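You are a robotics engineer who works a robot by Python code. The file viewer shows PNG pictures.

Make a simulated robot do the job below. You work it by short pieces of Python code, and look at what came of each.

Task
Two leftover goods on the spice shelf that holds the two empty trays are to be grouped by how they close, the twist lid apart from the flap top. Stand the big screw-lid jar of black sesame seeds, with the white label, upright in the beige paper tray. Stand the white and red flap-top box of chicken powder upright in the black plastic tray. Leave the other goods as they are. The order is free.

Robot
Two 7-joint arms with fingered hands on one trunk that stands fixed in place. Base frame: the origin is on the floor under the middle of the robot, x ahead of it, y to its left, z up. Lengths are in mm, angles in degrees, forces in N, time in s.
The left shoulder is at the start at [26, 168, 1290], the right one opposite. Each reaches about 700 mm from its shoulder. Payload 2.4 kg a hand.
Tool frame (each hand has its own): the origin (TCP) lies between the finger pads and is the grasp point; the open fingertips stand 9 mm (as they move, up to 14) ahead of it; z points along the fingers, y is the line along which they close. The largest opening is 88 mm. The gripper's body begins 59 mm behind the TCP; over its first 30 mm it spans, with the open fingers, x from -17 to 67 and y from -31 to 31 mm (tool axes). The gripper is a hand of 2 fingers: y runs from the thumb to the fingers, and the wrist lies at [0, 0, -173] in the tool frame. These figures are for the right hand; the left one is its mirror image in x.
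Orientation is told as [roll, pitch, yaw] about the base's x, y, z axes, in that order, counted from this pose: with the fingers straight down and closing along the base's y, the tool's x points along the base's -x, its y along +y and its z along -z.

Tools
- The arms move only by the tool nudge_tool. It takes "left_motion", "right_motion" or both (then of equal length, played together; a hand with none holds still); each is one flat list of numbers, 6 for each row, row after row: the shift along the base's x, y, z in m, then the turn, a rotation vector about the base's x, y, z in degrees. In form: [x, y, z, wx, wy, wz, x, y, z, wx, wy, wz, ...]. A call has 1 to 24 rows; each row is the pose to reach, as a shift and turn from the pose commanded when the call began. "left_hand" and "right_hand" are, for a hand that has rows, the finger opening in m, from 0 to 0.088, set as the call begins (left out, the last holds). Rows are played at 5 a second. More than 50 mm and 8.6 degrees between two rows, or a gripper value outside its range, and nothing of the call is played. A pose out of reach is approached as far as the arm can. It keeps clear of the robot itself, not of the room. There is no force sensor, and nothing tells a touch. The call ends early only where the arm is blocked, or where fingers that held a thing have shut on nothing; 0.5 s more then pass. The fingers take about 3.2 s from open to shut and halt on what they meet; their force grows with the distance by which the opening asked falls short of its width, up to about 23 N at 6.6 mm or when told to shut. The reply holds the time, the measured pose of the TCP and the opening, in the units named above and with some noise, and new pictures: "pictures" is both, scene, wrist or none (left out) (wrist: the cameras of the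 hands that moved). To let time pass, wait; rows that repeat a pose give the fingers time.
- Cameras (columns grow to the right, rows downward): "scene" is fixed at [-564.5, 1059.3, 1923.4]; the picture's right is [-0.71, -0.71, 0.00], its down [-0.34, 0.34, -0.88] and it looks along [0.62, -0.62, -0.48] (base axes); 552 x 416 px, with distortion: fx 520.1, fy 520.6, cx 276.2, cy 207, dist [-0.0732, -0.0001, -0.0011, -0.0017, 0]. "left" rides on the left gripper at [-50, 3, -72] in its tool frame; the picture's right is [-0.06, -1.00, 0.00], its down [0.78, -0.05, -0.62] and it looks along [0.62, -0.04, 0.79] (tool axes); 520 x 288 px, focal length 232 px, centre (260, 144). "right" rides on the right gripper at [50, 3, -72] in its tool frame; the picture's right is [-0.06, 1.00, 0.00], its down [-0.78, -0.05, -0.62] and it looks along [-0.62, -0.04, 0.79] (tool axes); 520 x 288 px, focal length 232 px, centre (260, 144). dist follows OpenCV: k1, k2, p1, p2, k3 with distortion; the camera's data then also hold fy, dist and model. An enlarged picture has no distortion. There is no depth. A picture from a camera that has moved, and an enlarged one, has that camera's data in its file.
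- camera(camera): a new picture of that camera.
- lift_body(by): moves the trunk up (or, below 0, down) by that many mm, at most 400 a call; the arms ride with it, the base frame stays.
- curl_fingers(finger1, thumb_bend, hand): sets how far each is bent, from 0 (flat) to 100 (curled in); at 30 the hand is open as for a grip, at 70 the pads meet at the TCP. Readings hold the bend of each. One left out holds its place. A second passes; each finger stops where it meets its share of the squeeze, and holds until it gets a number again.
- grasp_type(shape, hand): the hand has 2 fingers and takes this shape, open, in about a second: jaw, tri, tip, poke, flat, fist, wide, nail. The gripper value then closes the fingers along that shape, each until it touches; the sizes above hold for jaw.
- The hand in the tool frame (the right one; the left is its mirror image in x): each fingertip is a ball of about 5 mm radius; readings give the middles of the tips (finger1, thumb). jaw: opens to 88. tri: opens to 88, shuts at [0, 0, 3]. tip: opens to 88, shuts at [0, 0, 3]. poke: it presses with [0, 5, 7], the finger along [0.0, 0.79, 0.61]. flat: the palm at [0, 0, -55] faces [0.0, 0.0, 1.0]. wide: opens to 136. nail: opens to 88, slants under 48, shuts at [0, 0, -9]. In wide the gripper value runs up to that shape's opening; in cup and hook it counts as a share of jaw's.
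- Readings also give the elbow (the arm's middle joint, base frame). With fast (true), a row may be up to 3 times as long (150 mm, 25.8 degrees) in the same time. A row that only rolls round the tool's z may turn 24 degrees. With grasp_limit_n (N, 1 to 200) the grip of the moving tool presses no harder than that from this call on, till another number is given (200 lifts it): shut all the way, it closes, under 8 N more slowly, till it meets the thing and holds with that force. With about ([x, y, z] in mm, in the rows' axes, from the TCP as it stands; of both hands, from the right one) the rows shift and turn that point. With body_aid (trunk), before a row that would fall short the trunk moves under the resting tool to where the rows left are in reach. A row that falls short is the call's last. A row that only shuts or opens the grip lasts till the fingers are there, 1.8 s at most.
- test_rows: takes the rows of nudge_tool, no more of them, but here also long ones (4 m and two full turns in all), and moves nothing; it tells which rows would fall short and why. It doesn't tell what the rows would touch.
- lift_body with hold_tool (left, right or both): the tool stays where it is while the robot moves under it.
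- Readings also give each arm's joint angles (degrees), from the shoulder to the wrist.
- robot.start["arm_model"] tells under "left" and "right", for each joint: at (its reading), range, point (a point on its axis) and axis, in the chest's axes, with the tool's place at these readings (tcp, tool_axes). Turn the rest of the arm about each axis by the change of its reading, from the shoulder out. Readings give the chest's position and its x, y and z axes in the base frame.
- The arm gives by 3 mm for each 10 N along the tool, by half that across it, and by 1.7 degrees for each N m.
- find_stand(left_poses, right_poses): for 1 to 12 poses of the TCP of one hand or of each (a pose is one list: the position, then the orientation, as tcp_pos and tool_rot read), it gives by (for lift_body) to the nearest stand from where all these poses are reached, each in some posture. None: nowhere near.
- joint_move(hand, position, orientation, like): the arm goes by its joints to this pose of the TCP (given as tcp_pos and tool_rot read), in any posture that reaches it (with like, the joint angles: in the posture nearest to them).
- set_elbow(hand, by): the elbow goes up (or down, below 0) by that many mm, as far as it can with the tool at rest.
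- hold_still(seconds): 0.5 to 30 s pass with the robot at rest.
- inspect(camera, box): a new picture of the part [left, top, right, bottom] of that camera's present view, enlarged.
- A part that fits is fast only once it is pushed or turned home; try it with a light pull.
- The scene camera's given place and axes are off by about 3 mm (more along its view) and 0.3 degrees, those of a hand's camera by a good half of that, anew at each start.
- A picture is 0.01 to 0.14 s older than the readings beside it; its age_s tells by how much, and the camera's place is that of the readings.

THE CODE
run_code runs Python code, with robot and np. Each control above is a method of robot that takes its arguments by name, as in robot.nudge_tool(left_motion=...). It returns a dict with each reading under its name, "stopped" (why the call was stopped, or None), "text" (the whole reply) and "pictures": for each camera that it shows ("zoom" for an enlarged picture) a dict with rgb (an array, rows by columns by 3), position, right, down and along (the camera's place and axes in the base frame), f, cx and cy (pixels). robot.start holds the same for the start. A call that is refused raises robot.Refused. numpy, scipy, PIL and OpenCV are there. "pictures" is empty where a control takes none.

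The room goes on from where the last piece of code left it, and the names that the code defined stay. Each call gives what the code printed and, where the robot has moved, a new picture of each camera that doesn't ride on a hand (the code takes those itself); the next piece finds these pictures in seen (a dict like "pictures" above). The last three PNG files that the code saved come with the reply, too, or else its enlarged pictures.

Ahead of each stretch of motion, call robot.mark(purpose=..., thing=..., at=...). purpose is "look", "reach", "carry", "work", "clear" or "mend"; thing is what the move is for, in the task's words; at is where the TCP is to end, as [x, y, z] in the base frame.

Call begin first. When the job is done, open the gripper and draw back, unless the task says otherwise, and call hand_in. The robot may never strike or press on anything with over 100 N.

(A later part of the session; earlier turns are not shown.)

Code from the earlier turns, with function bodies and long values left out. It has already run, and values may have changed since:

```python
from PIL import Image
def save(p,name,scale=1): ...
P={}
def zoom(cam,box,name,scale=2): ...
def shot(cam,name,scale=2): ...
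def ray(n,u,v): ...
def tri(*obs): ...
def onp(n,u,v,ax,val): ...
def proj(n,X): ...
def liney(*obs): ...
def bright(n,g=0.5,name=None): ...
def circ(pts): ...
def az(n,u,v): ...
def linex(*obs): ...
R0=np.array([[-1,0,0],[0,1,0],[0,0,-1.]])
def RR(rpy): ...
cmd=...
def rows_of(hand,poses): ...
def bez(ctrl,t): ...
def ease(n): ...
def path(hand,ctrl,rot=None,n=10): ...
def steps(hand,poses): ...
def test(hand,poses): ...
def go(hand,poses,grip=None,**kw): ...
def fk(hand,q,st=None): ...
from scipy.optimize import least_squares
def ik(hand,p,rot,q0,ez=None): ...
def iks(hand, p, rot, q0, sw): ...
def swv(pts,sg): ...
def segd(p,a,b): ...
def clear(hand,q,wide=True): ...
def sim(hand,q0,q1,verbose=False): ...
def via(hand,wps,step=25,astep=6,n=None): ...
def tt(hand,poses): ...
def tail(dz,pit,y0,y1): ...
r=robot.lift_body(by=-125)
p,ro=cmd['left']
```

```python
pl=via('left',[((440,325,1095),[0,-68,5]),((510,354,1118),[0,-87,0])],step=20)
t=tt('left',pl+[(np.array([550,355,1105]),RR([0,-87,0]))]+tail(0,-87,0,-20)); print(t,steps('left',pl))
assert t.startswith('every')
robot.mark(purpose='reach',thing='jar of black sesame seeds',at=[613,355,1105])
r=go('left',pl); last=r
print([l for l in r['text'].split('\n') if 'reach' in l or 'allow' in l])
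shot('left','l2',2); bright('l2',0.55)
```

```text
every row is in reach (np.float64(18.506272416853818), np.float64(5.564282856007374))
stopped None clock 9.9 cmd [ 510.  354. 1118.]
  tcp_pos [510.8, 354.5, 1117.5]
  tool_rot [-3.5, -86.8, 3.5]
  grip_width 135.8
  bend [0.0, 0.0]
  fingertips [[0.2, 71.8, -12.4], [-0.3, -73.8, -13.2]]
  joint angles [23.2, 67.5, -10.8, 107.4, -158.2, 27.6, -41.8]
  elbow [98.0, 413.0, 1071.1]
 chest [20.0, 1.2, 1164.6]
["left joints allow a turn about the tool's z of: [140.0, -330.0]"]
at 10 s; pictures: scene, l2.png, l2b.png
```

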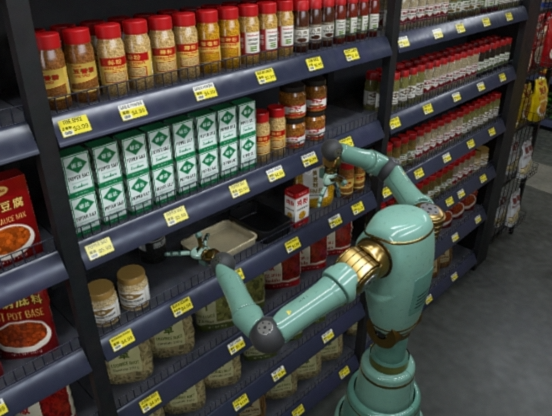

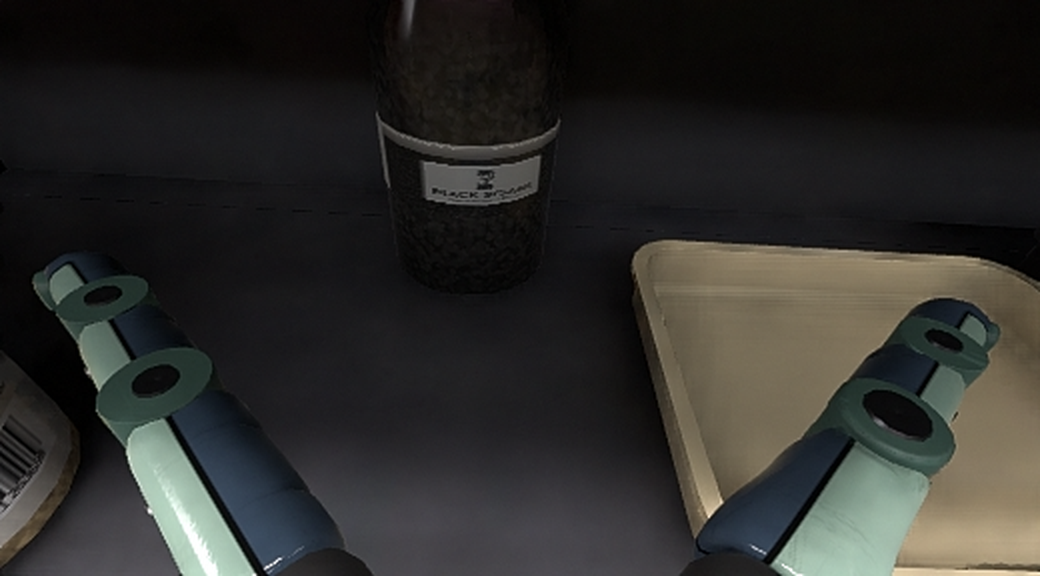

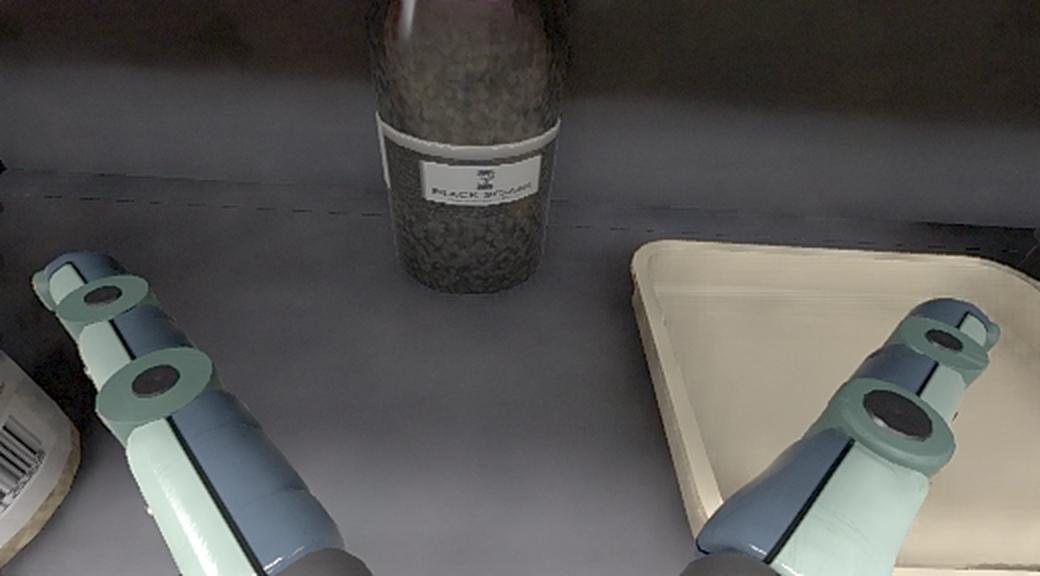

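```python
def fitcyl(obs,x0):
    def f(x):
        e=[]
        for n,u,v in obs:
            c,d=ray(n,u,v); d2=d[:2]/np.linalg.norm(d[:2]); w=x[:2]-c[:2]; e.append(abs(d2[0]*w[1]-d2[1]*w[0])-x[2])
        return e
    s=least_squares(f,x0); return s.x,s.fun
print(fitcyl([('s3',267,385),('s3',660,330),('l2',376,117),('l2',560,123),('l2',394,245),('l2',546,250),('l1',424,6),('l1',558,6)],[613,355,42]))
print(tri(('s3',506,456),('l2',421,161)),tri(('s3',514,527),('l2',426,198)))
pts=np.array([onp('l2',u,v,2,1001)[:2] for u,v in [(402,265),(415,281),(440,292),(468,295),(500,292),(525,283),(540,270)]]);print(circ(pts))
zoom('left',[150,0,330,100],'l3'); bright('l3',0.4)
from PIL import ImageDraw
def overlay(n,pts_list,g=0.45):
    p=P[n]; a=((np.array(p['rgb'])/255.)**g*255).astype(np.uint8); im=Image.fromarray(a); im=im.resize((im.width*p['scale'],im.height*p['scale']),Image.LANCZOS); d=ImageDraw.Draw(im)
    for X in pts_list:
        for u,v in np.atleast_2d(proj(n,X)): d.ellipse([u-1.5,v-1.5,u+1.5,v+1.5],fill=(255,0,0))
    im.save(n+'o.png')
th=np.linspace(0,2*np.pi,40)
overlay('l3',[np.c_[610+42.5*np.cos(th),355+42.5*np.sin(th),th*0+z] for z in (1085,1110,1135)])
```

```text
(array([600.6, 364.4,  36.5]), array([  1.5,   9.4,   1.5, -12.5,   1.5, -11.9,  -5.2,  15.6]))
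(array([ 550.4,  383.3, 1103.6]), [10.7, 10.7]) (array([ 553.3,  383.2, 1087.3]), [13.4, 13.4])
(array([670.3, 376.4]), np.float64(44.795688994875704))
at 10 s; pictures: l3.png, l3b.png, l3o.png
```

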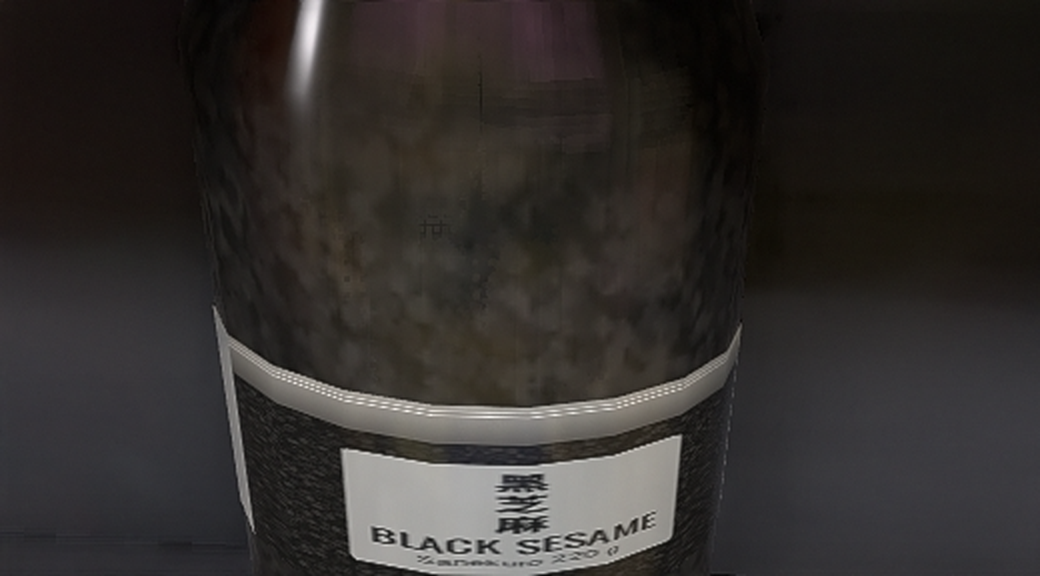

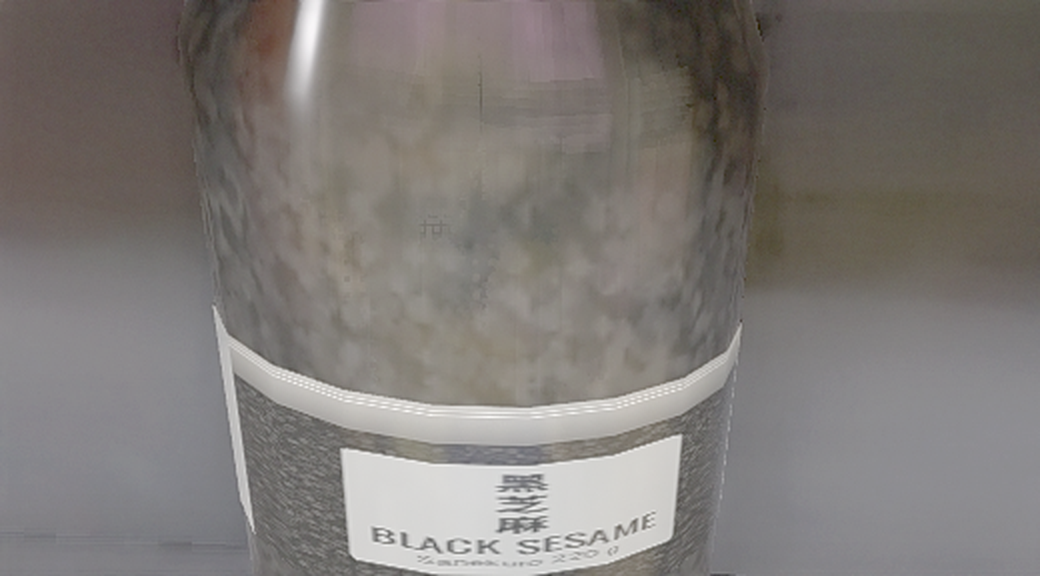

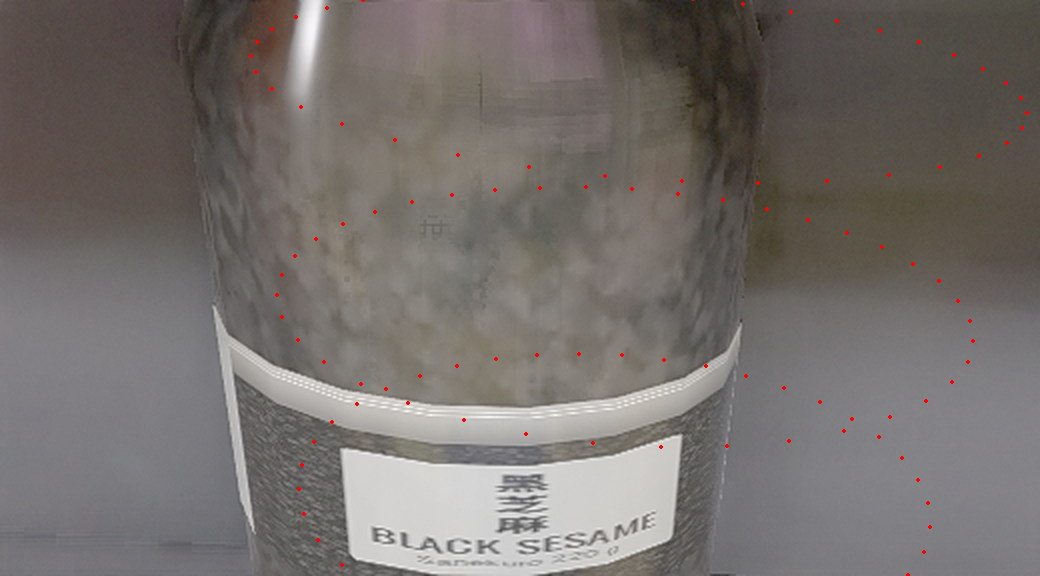

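```python
print(r['text'])
zoom('scene',[125,205,235,288],'s8'); bright('s8',0.45)
zoom('scene',[0,0,552,416],'s9')
for uv in [(632,265),(660,240),(970,257),(690,530)]: print(onp('l2',*uv,2,1032))
```

```text
clock: 9.9
left_tcp_pos: [510.8, 354.5, 1117.5]
left_tool_rot: [-3.5, -86.8, 3.5]
left_grip_width: 135.8
left_shape: wide
left_bend: [0.0, 0.0]
left_fingertips: [[0.2, 71.8, -12.4], [-0.3, -73.8, -13.2]]
left_joint angles: [23.2, 67.5, -10.8, 107.4, -158.2, 27.6, -41.8]
left_elbow: [98.0, 413.0, 1071.1]
right_tcp_pos: [345.4, -93.1, 1149.4]
right_tool_rot: [-0.2, 0.1, 0.1]
right_grip_width: 88.2
right_shape: jaw
right_bend: [30.0, 30.0]
right_fingertips: [[0.3, 48.5, 4.0], [-0.3, -50.4, 3.0]]
right_joint angles: [103.1, 36.0, -66.6, 107.6, 107.2, -114.7, -13.0]
right_elbow: [263.9, -305.7, 1211.5]
left joints allow a turn about the tool's z of: [140.0, -330.0]
trunk travel left (down, up): [-394.0, 456.0]
chest position: [20.0, 1.2, 1164.6]
chest axes: [[0.9976, -0.0001, -0.0692], [0.0, 1.0, -0.0009], [0.0692, 0.0009, 0.9976]]
[ 619.9  294.4 1032. ]
[ 642.7  275.4 1032. ]
[ 642.9  104.4 1032. ]
[ 496.1  299.6 1032. ]
at 10 s; pictures: s8.png, s8b.png, s9.png
```

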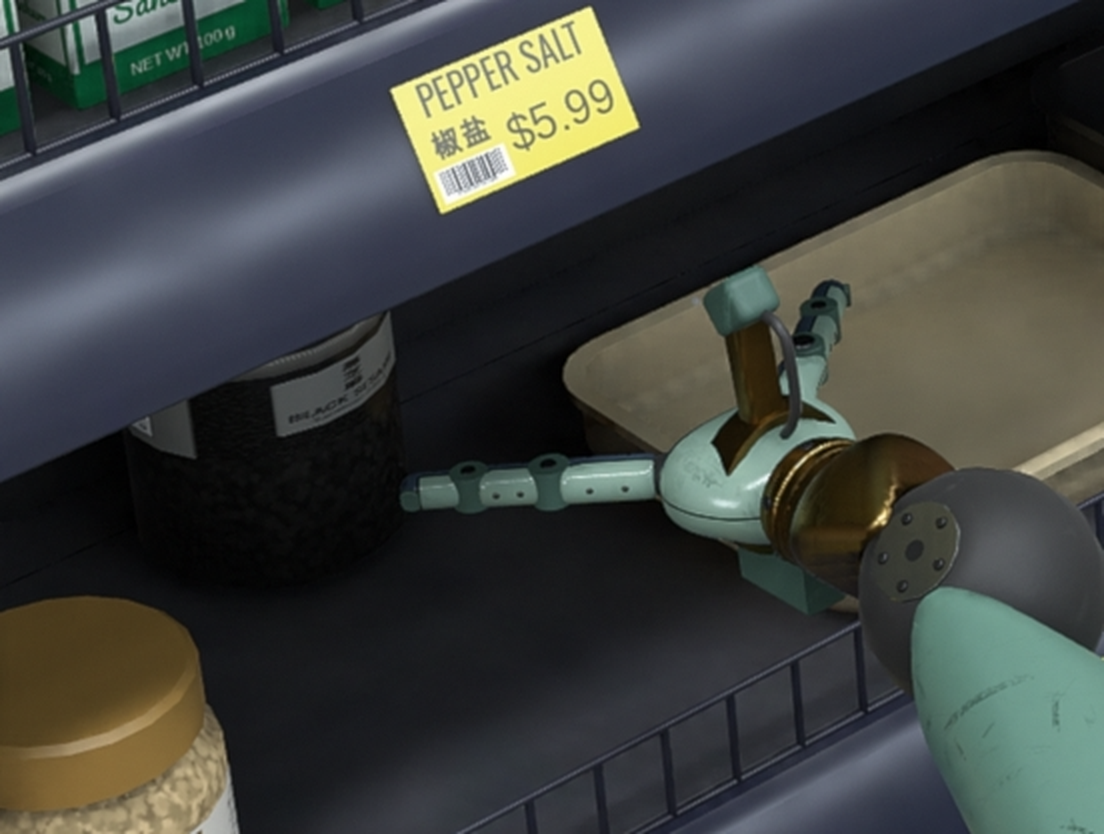

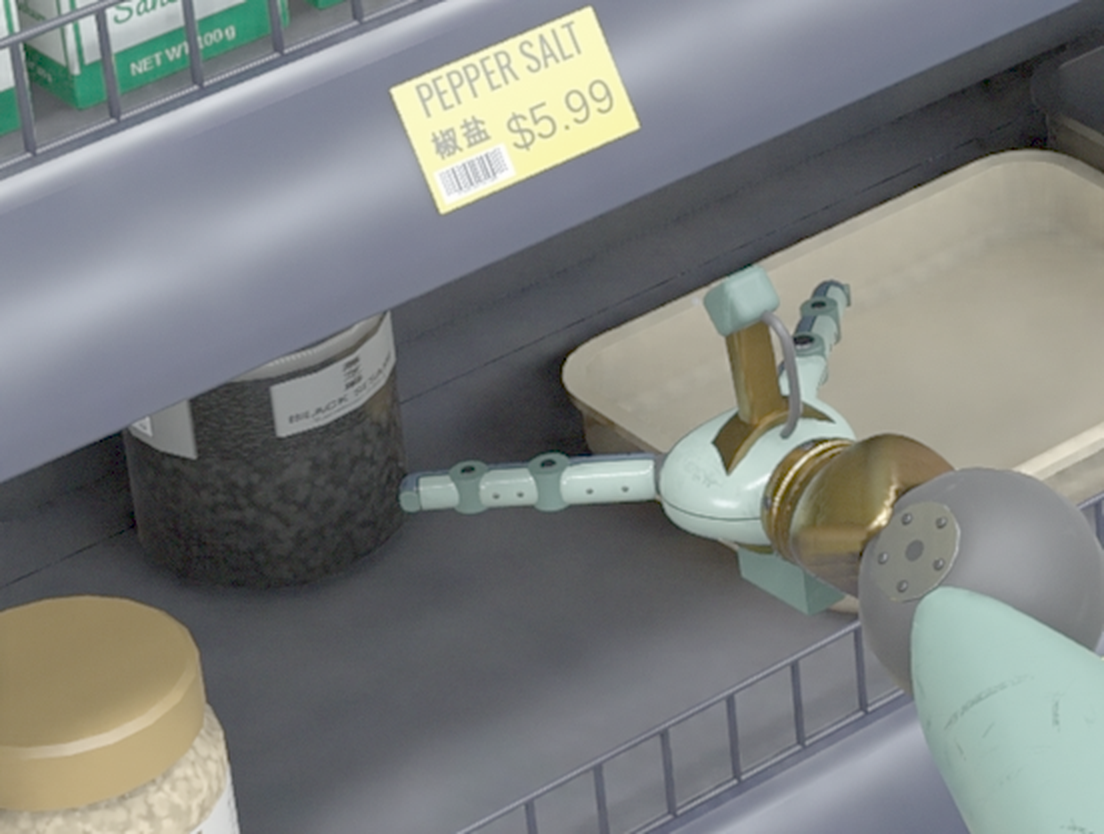

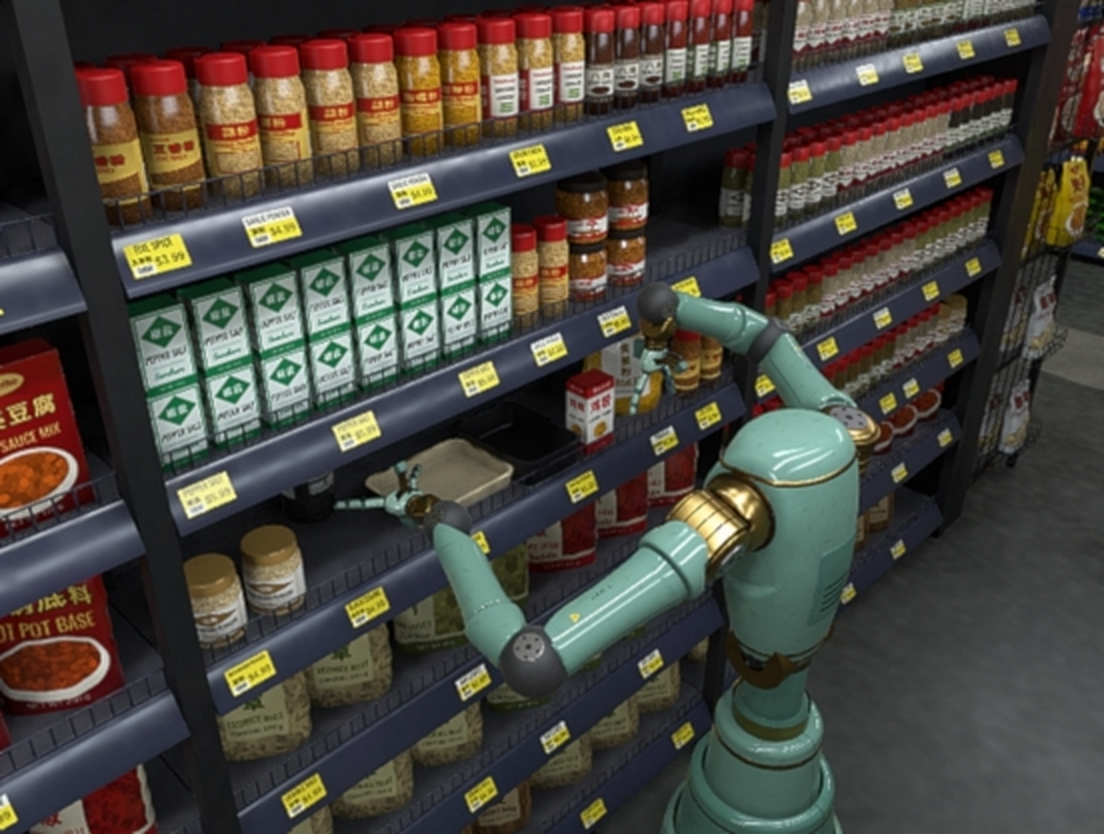

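```python
shot('left','l4',2)
print(np.abs(P['l4']['rgb'].astype(float)-P['l2']['rgb']).mean())
J,res=fitcyl([('s8',124,432),('s8',390,316),('s8',402,450),('l3',214,308),('l3',743,325),('l2',394,245),('l2',546,250)],[660,375,42]); print(J,res)
print(tri(('s8',272,386),('l3',341,448)),tri(('s8',277,437),('l3',351,556)))
pts=np.array([onp('s8',u,v,2,1001)[:2] for u,v in [(140,540),(170,570),(220,586),(270,587),(320,577),(370,553),(400,522)]]);print(circ(pts))
for yw in (0,5,8):
    G=np.array([J[0],J[1],1100])
    print(yw,tt('left',[(G-[70,70*np.tan(np.radians(yw)),-4],RR([0,-87,yw])),(G,RR([0,-87,yw])),(G+[-10,0,45],RR([0,-87,yw]))]+tail(0,-87,yw,-20)[2:]))
```

```text
2.2830862713675213
[665.2 377.7  42.7] [-1.2 -0.4 -1.8  0.7 -0.2  0.6  2.3]
(array([ 624.2,  395.7, 1079. ]), [0.9, 0.9]) (array([ 625.5,  395.8, 1060.3]), [1.0, 1.0])
(array([669.4, 375.7]), np.float64(41.28733009632525))
0 every row is in reach
5 every row is in reach
8 every row is in reach
at 10 s; pictures: scene, l4.png
```

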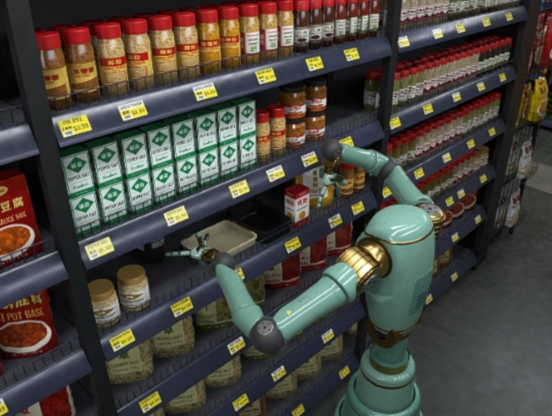

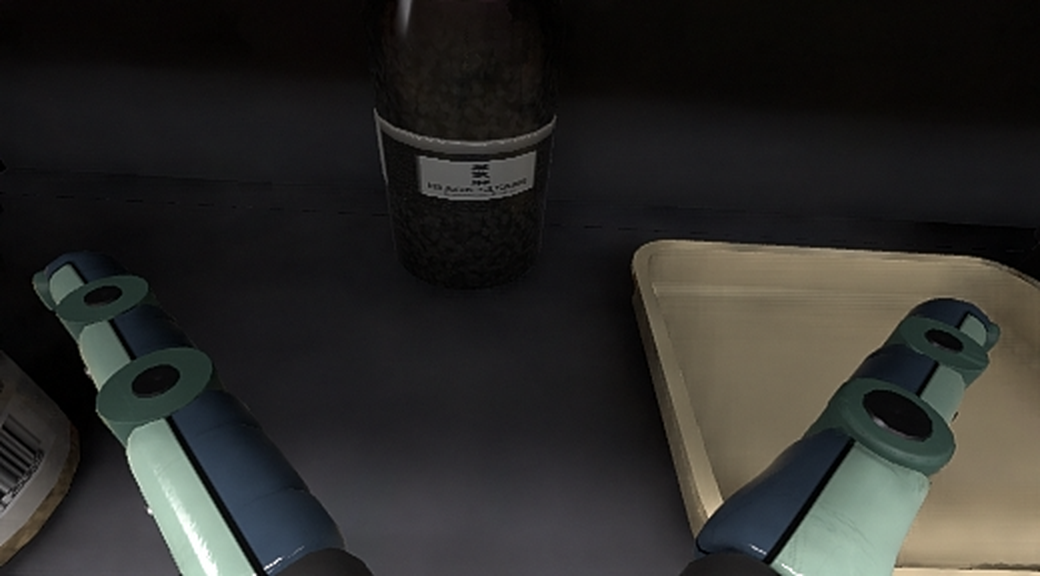

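```python
import time
print([ (n,P[n]['age_s']) for n in ('l2','l3','l4','s8')])
zoom('left',[150,0,330,160],'l5'); 
time.sleep(0.4)
zoom('left',[150,0,330,160],'l6'); 
zoom('scene',[130,225,180,270],'s10')
bright('l5',0.4);bright('l6',0.4);bright('s10',0.4)
print(robot.camera(camera='left')['text'])
```

```text
[('l2', 0.03), ('l3', 0.04), ('l4', 0.04), ('s8', 0.051)]
taken
at 10 s; pictures: l5b.png, l6b.png, s10b.png
```

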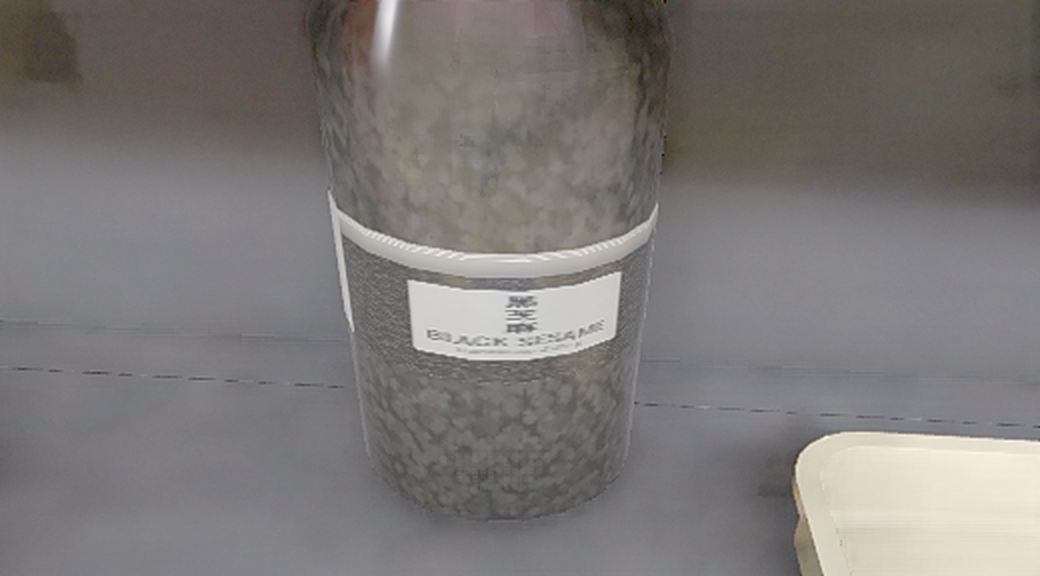

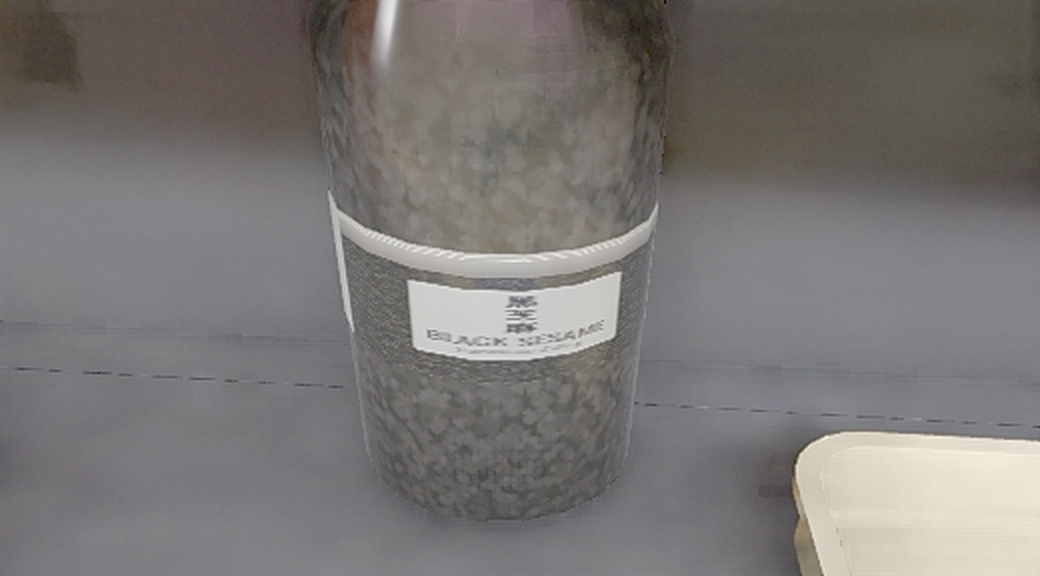

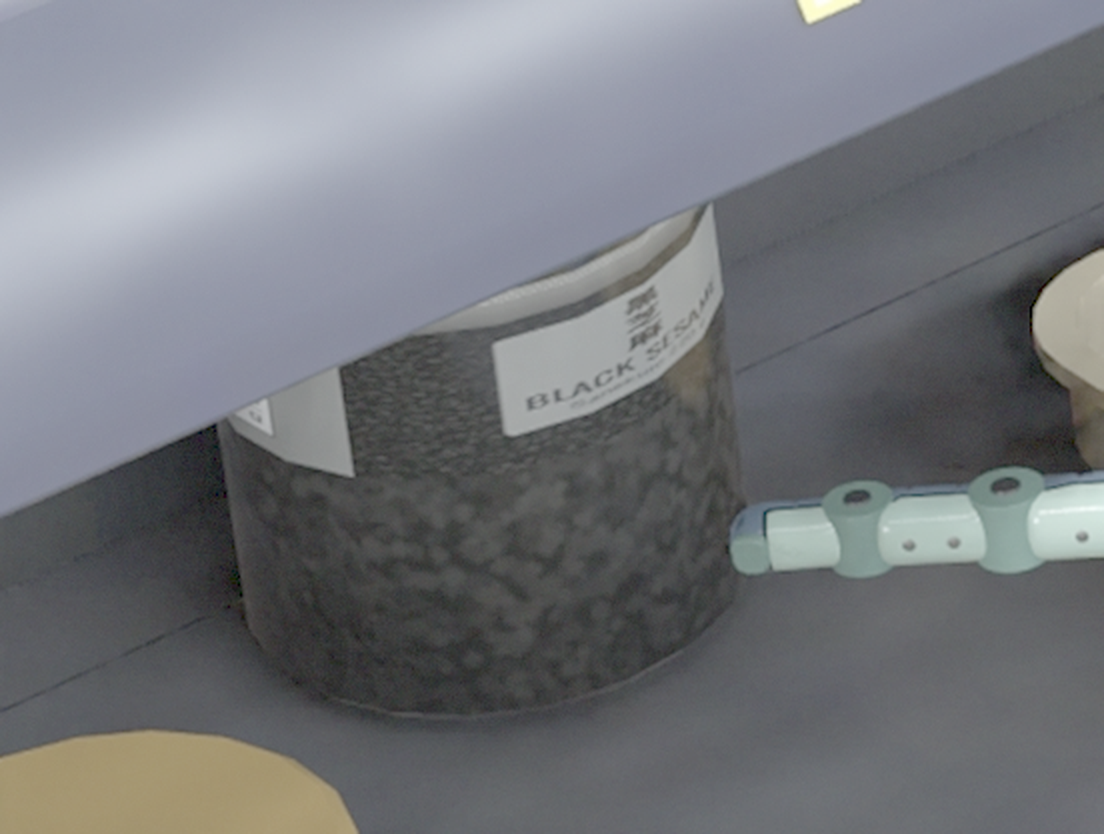

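```python
J,res=fitcyl([('s10',219,425),('s10',713,210),('s10',743,480),('s10',243,600),('l6',329,195),('l6',658,207),('l6',362,430),('l6',633,420)],[660,375,42]); print(J,res)
print(tri(('s10',492,343),('l6',407,279)),tri(('s10',504,437),('l6',414,350)))
pts=np.array([onp('l6',u,v,2,1001)[:2] for u,v in [(372,468),(400,497),(440,514),(490,520),(540,517),(585,503),(618,480)]]);print(circ(pts))
pts=np.array([onp('s10',u,v,2,1001)[:2] for u,v in [(250,632),(300,685),(380,711),(460,716),(550,705),(640,674),(715,620)]]);print(circ(pts))
print('shoulder', onp('l6',312,40,0,660), 'fill',onp('l6',500,110,0,626), 'band',onp('l6',500,255,0,626))
qq=np.array(r['left_joint angles'])
for p,ro in [((590,372,1105),[0,-87,4]),((668,378,1100),[0,-87,4]),((650,370,1146),[0,-87,4]),((560,192,1146),[0,-87,-18]),((560,192,1102),[0,-87,-18])]:
    qq,el,wr,er=ik('left',np.array(p),RR(ro),qq); print(p,qq,el,wr,clear('left',qq))
```

```text
[663.7 378.3  42.3] [-0.5 -0.1 -0.7  0.   0.2  0.4  0.3  0.3]
(array([ 624.3,  396. , 1079.1]), [1.1, 1.1]) (array([ 625.1,  395.8, 1060. ]), [0.8, 0.8])
(array([675.6, 378.9]), np.float64(45.749704811954565))
(array([669.5, 375.6]), np.float64(42.00110972581034))
shoulder [ 660.   420.3 1120.7] fill [ 626.   373.9 1118. ] band [ 626.   374.1 1086.7]
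(590, 372, 1105) [  47.9   52.9  -27.5   81.4 -155.4   23.6  -56.3] [ 173.8  376.1 1056.3] [ 417.6  360.  1114. ] (np.float64(49.8), 'neck')
(668, 378, 1100) [  77.4   42.3  -64.5   43.3 -138.4    4.4  -60.1] [ 246.8  331.9 1114.1] [ 495.5  365.9 1109. ] (np.float64(36.3), 'fore')
(650, 370, 1146) [  76.9   48.2  -57.9   58.3 -145.1   15.9  -55.4] [ 228.9  354.3 1120.5] [ 477.6  358.  1155. ] (np.float64(35.7), 'cam')
(560, 192, 1146) [  63.3   55.3  -50.9  102.6 -153.8   28.6  -42.8] [ 192.2  378.4 1091.9] [ 395.6  245.4 1155.1] (np.float64(35.7), 'cam')
(560, 192, 1102) [  54.2   53.4  -47.2  101.5 -162.1   24.7  -40.2] [ 184.4  373.1 1065.1] [ 395.6  245.4 1111.1] (np.float64(45.8), 'neck')
at 10 s; pictures: none, as the robot has not moved
```

```python
pl=via('left',[((585,375,1103),[0,-87,1]),((666,378.5,1098),[0,-87,1])],step=22)
t=tt('left',pl); print(t,steps('left',pl)); assert t.startswith('every')
robot.mark(purpose='reach',thing='jar of black sesame seeds',at=[666,378.5,1098])
r=go('left',pl); last=r
print([l for l in r['text'].split('\n') if 'reach' in l])
shot('left','l7',2); zoom('scene',[125,205,235,288],'s11'); bright('s11',0.45)
overlay('l7',[np.c_[664+42.5*np.cos(th),378.3+42.5*np.sin(th),th*0+z] for z in (1087,1001)])
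```

```text
every row is in reach (np.float64(20.47863618155868), np.float64(0.3529078484592521))
stopped None clock 12.6 cmd [ 666.   378.5 1098. ]
  tcp_pos [668.4, 381.2, 1097.3]
  tool_rot [-1.1, -87.1, 1.7]
  grip_width 135.8
  bend [0.0, 0.0]
  fingertips [[0.2, 71.8, -12.4], [-0.3, -73.8, -13.2]]
  joint angles [87.4, 44.8, -92.0, 42.0, -110.9, -5.4, -67.5]
  elbow [245.8, 338.2, 1139.3]
 chest [22.1, 1.5, 1165.8]
[]
at 13 s; pictures: scene, s11.png, s11b.png, l7o.png
```

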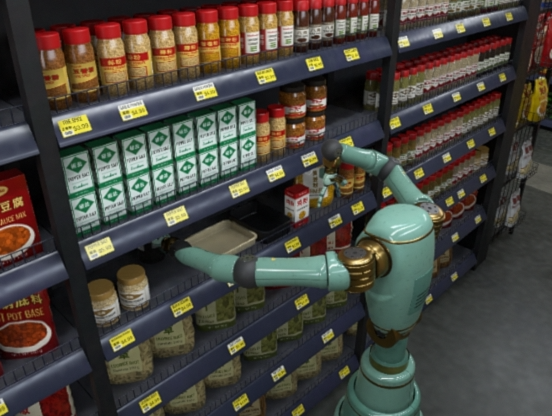

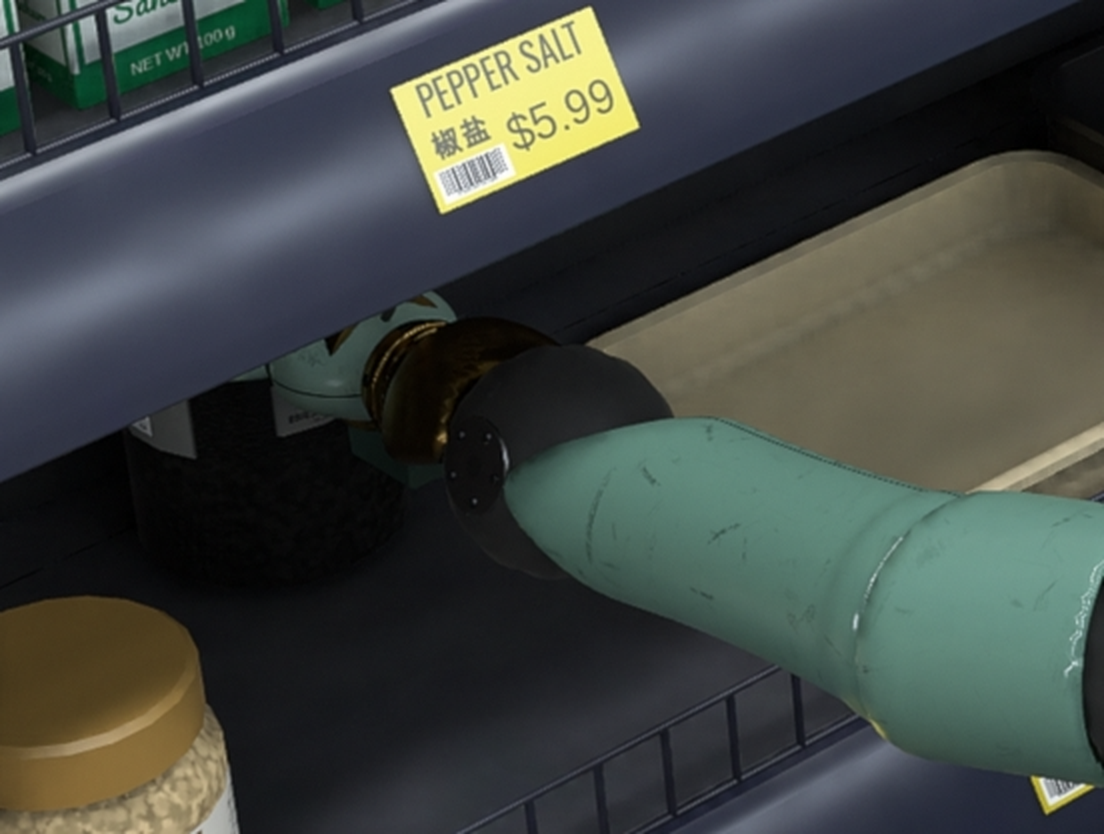

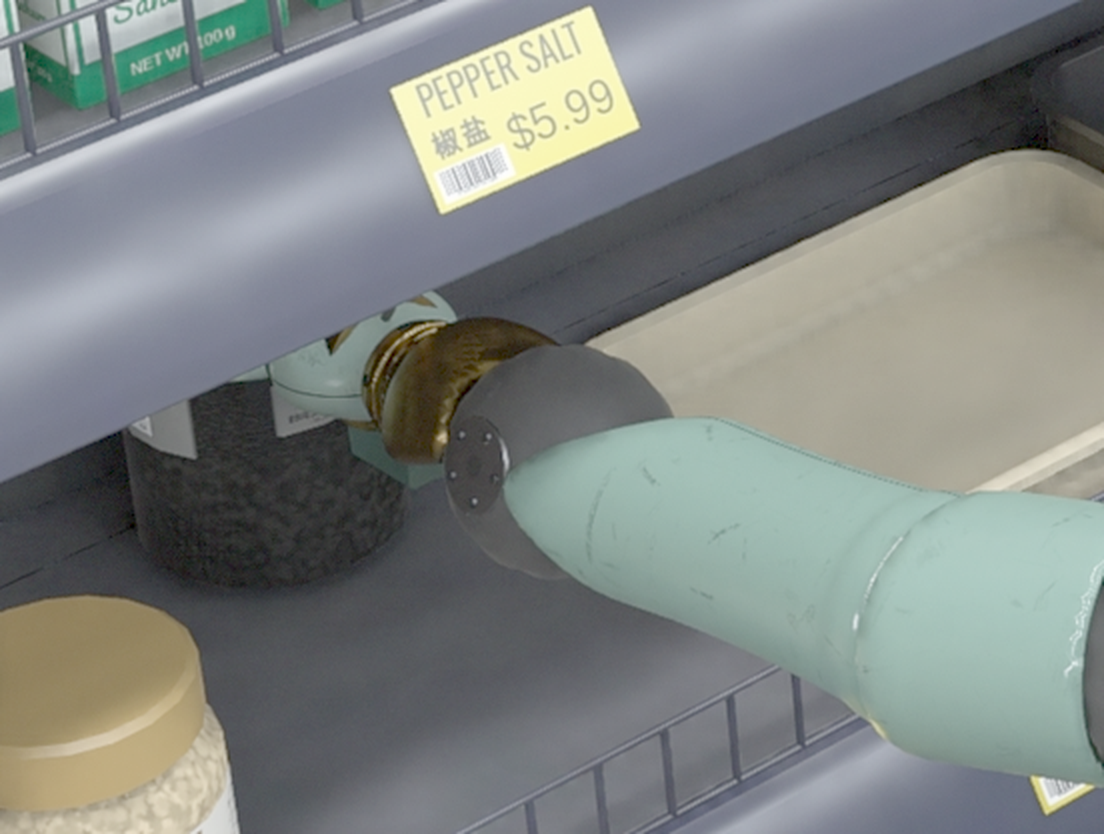

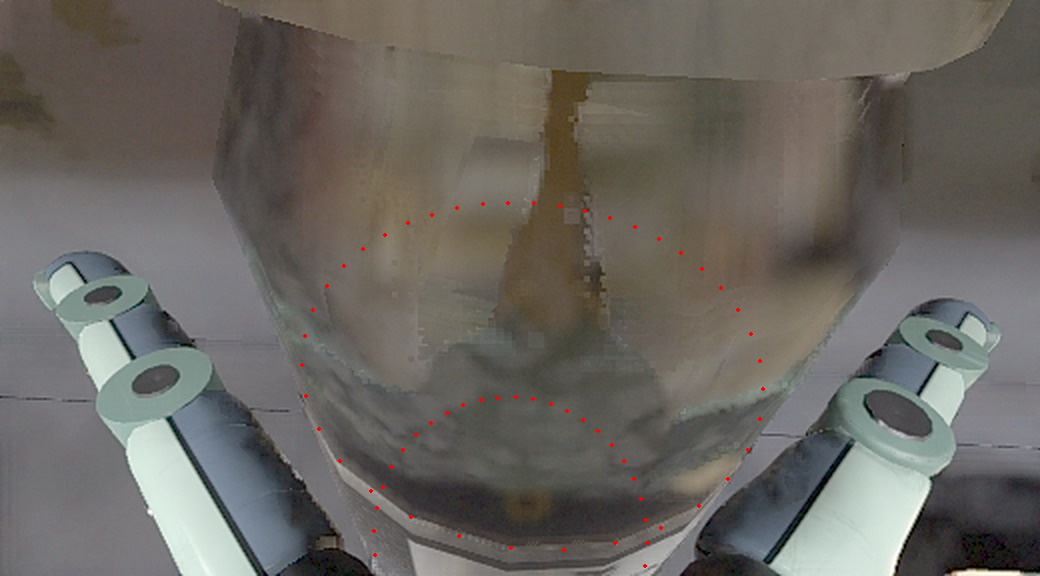

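```python
def carry(yw=-18):
    return via('left',[((660,376,1125),[0,-87,1]),((640,355,1148),[0,-87,-1]),((590,260,1150),[0,-87,yw*0.6]),((563,191,1140),[0,-87,yw])],step=20)
print(tt('left',carry()+[(np.array([563,191,1100]),RR([0,-87,-18]))]))
robot.mark(purpose='reach',thing='jar of black sesame seeds',at=[666,378.5,1098])
r=go('left',[cmd['left']],grip=0.0); last=r
print(r['text'])
shot('left','l8',2); bright('l8',0.45)
```

```text
every row is in reach
stopped None clock 16.3 cmd [ 666.   378.5 1098. ]
  tcp_pos [668.1, 380.9, 1097.0]
  tool_rot [-0.9, -87.0, 1.6]
  grip_width 76.5
  bend [29.0, 38.0]
  fingertips [[-0.3, 50.6, 2.6], [0.3, -38.9, 3.1]]
  joint angles [87.3, 44.8, -91.9, 42.1, -110.9, -5.3, -67.6]
  elbow [245.8, 338.2, 1139.3]
 chest [21.8, 1.3, 1165.8]
clock: 16.3
left_tcp_pos: [668.1, 380.9, 1097.0]
left_tool_rot: [-0.9, -87.0, 1.6]
left_grip_width: 76.5
left_shape: wide
left_bend: [29.0, 38.0]
left_fingertips: [[-0.3, 50.6, 2.6], [0.3, -38.9, 3.1]]
left_joint angles: [87.3, 44.8, -91.9, 42.1, -110.9, -5.3, -67.6]
left_elbow: [245.8, 338.2, 1139.3]
right_tcp_pos: [345.5, -93.5, 1149.2]
right_tool_rot: [-0.2, 0.1, 0.1]
right_grip_width: 88.2
right_shape: jaw
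right_bend: [30.0, 30.0]
right_fingertips: [[0.3, 48.5, 4.0], [-0.3, -50.4, 3.0]]
right_joint angles: [102.9, 36.1, -66.6, 108.0, 107.1, -114.5, -12.9]
right_elbow: [264.8, -310.5, 1211.1]
left joints allow a turn about the tool's z of: [150.0, -250.0]
trunk travel left (down, up): [-394.0, 456.0]
chest position: [21.8, 1.3, 1165.8]
chest axes: [[0.9976, 0.0, -0.0691], [-0.0001, 1.0, -0.0005], [0.0691, 0.0005, 0.9976]]
at 16 s; pictures: scene, l8.png, l8b.png
```

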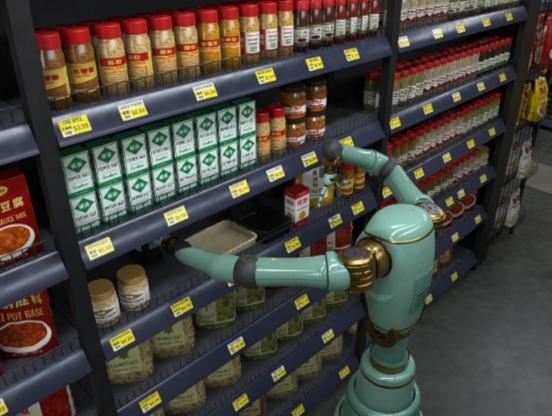

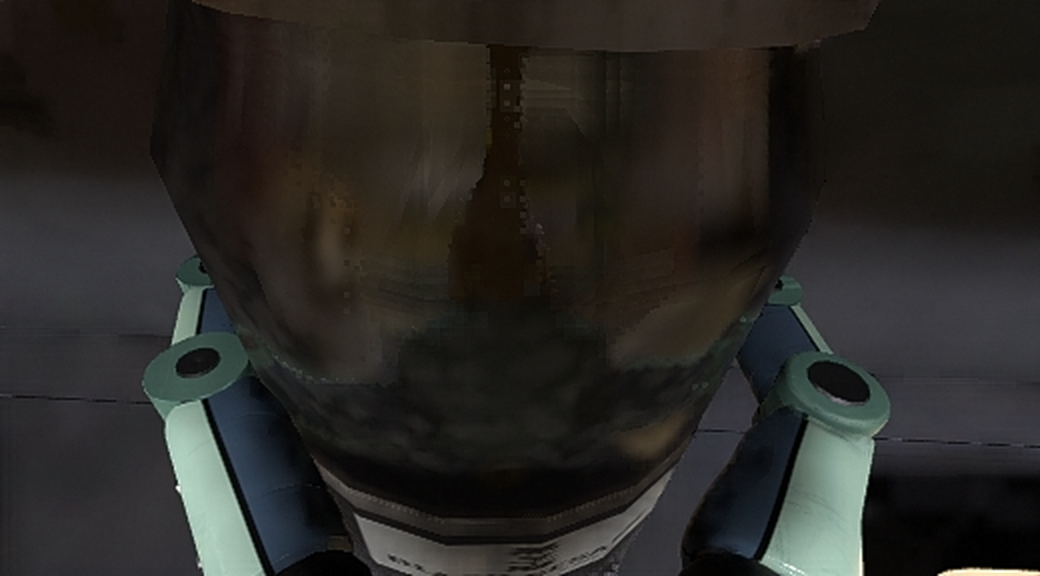

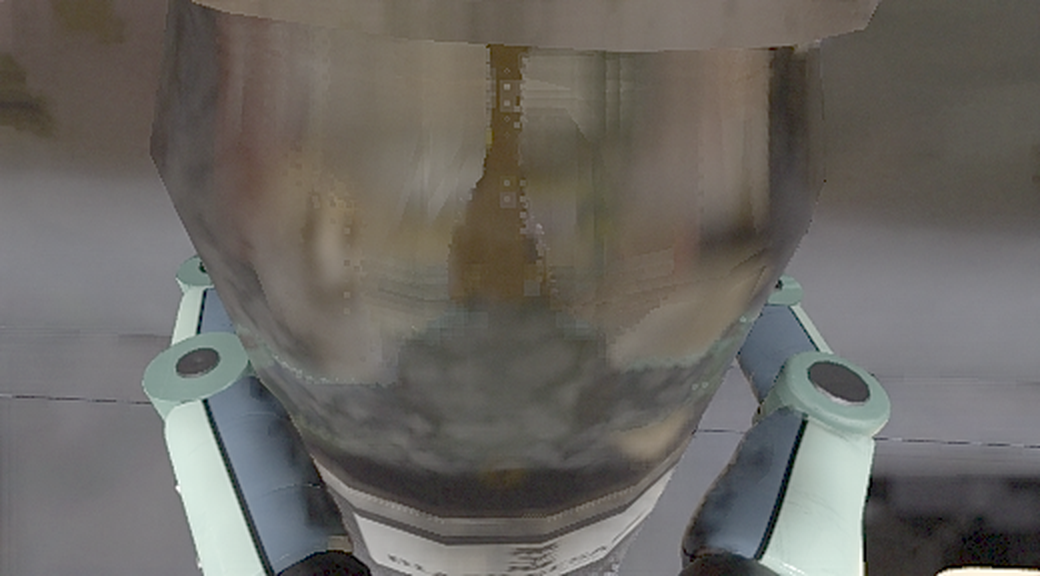

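```python
zoom('scene',[130,225,180,270],'s12'); bright('s12',0.4)
shot('left','l9',2)
overlay('l9',[np.c_[664+42.5*np.cos(th),385.5+42.5*np.sin(th),th*0+z] for z in (1087,1120)])
overlay('l7',[np.c_[664+42.5*np.cos(th),378.3+42.5*np.sin(th),th*0+z] for z in (1087,1120)]+[np.c_[664+38*np.cos(th),378.3+38*np.sin(th),th*0+1143]])
```

```text
at 16 s; pictures: l9.png, l9o.png, l7o.png
```

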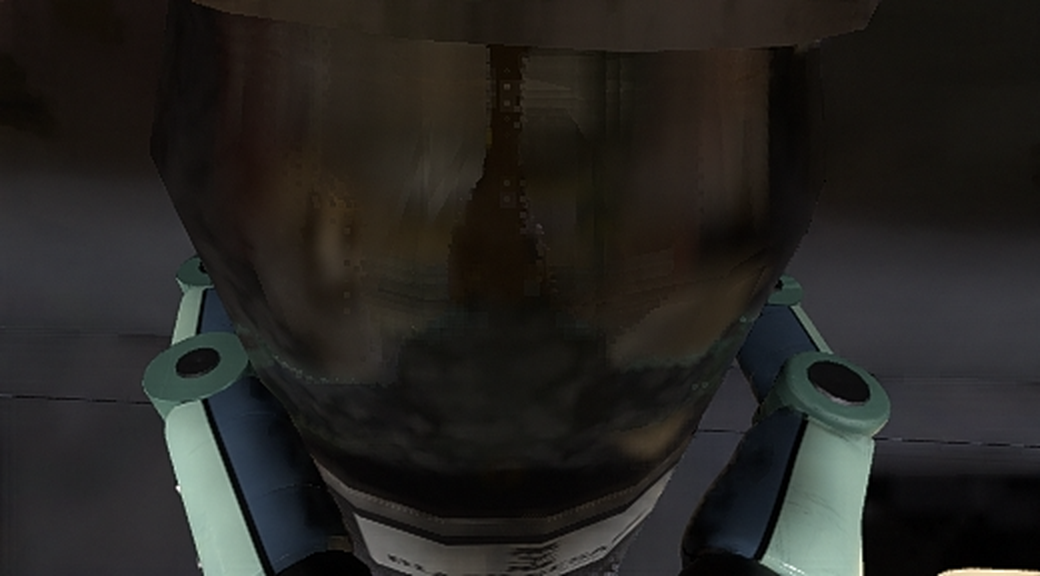

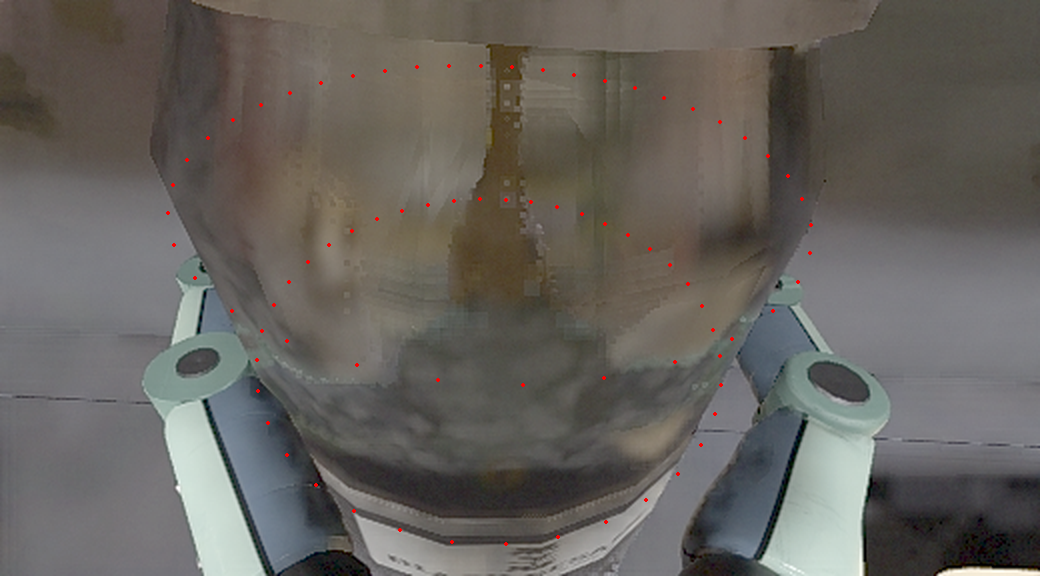

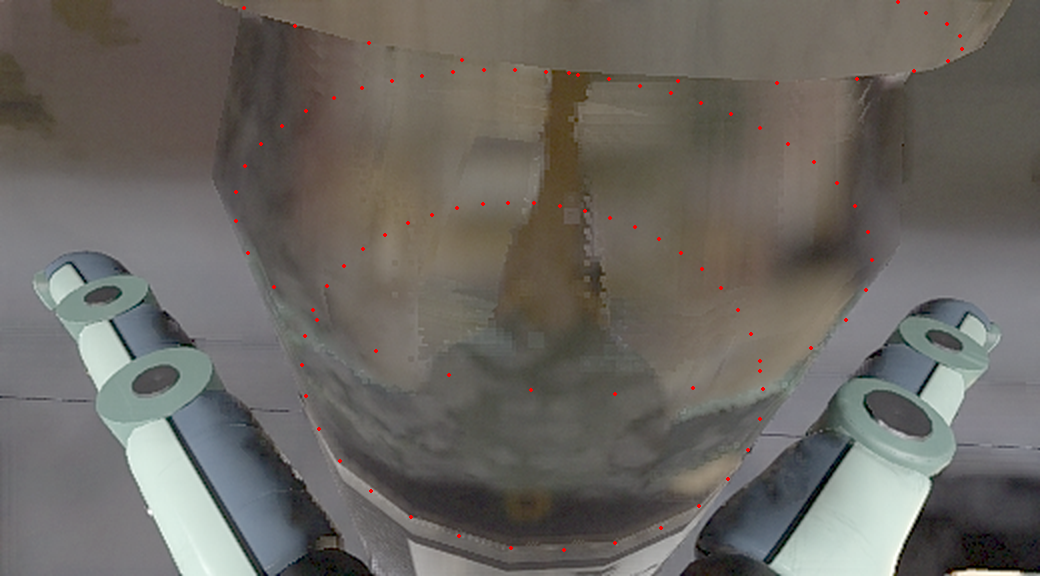

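View /workdir/runs/start0/s12b.png

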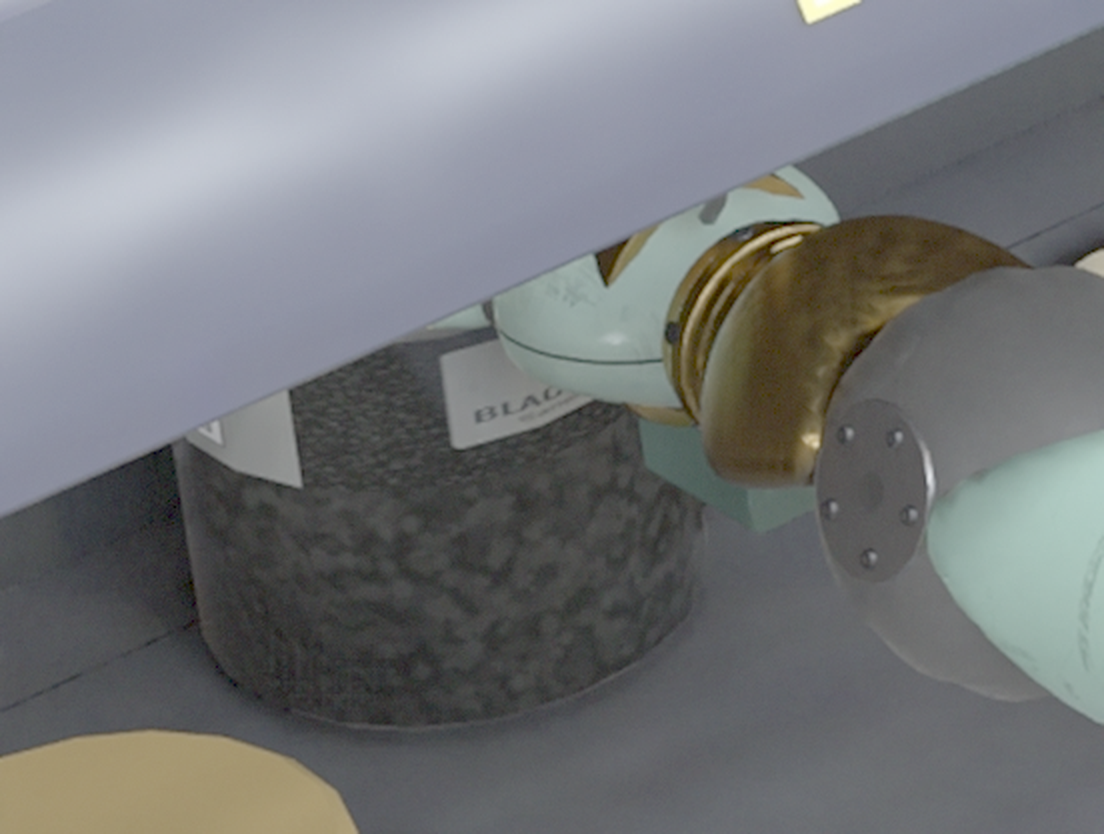

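```python
pl=via('left',[((662,377,1124),[0,-87,1]),((644,355,1145),[0,-87,-1]),((595,265,1146),[0,-87,-11]),((566,200,1141),[0,-87,-17]),((561,187,1122),[0,-87,-18])],step=20)
t=tt('left',pl+[(np.array([561,187,1100]),RR([0,-87,-18]))]); print(t,len(pl),steps('left',pl)); assert t.startswith('every')
robot.mark(purpose='carry',thing='jar of black sesame seeds',at=[561,187,1100])
r=go('left',pl); last=r
print([l for l in r['text'].split('\n') if 'reach' in l])
shot('left','l10',2); bright('l10',0.45); zoom('scene',[170,190,280,273],'s13')
```

```text
every row is in reach 14 (np.float64(21.578772636527685), np.float64(2.138218387908488))
stopped None clock 19.5 cmd [ 561.  187. 1122.]
  tcp_pos [563.6, 187.4, 1120.4]
  tool_rot [-4.5, -87.1, -13.4]
  grip_width 71.8
  bend [31.0, 41.0]
  fingertips [[-0.3, 49.0, 1.1], [0.5, -37.9, 2.0]]
  joint angles [52.0, 50.2, -39.4, 103.3, -155.0, 29.8, -50.3]
  elbow [188.6, 368.1, 1055.3]
 chest [21.6, 0.2, 1164.8]
[]
at 20 s; pictures: scene, l10.png, l10b.png, s13.png
```

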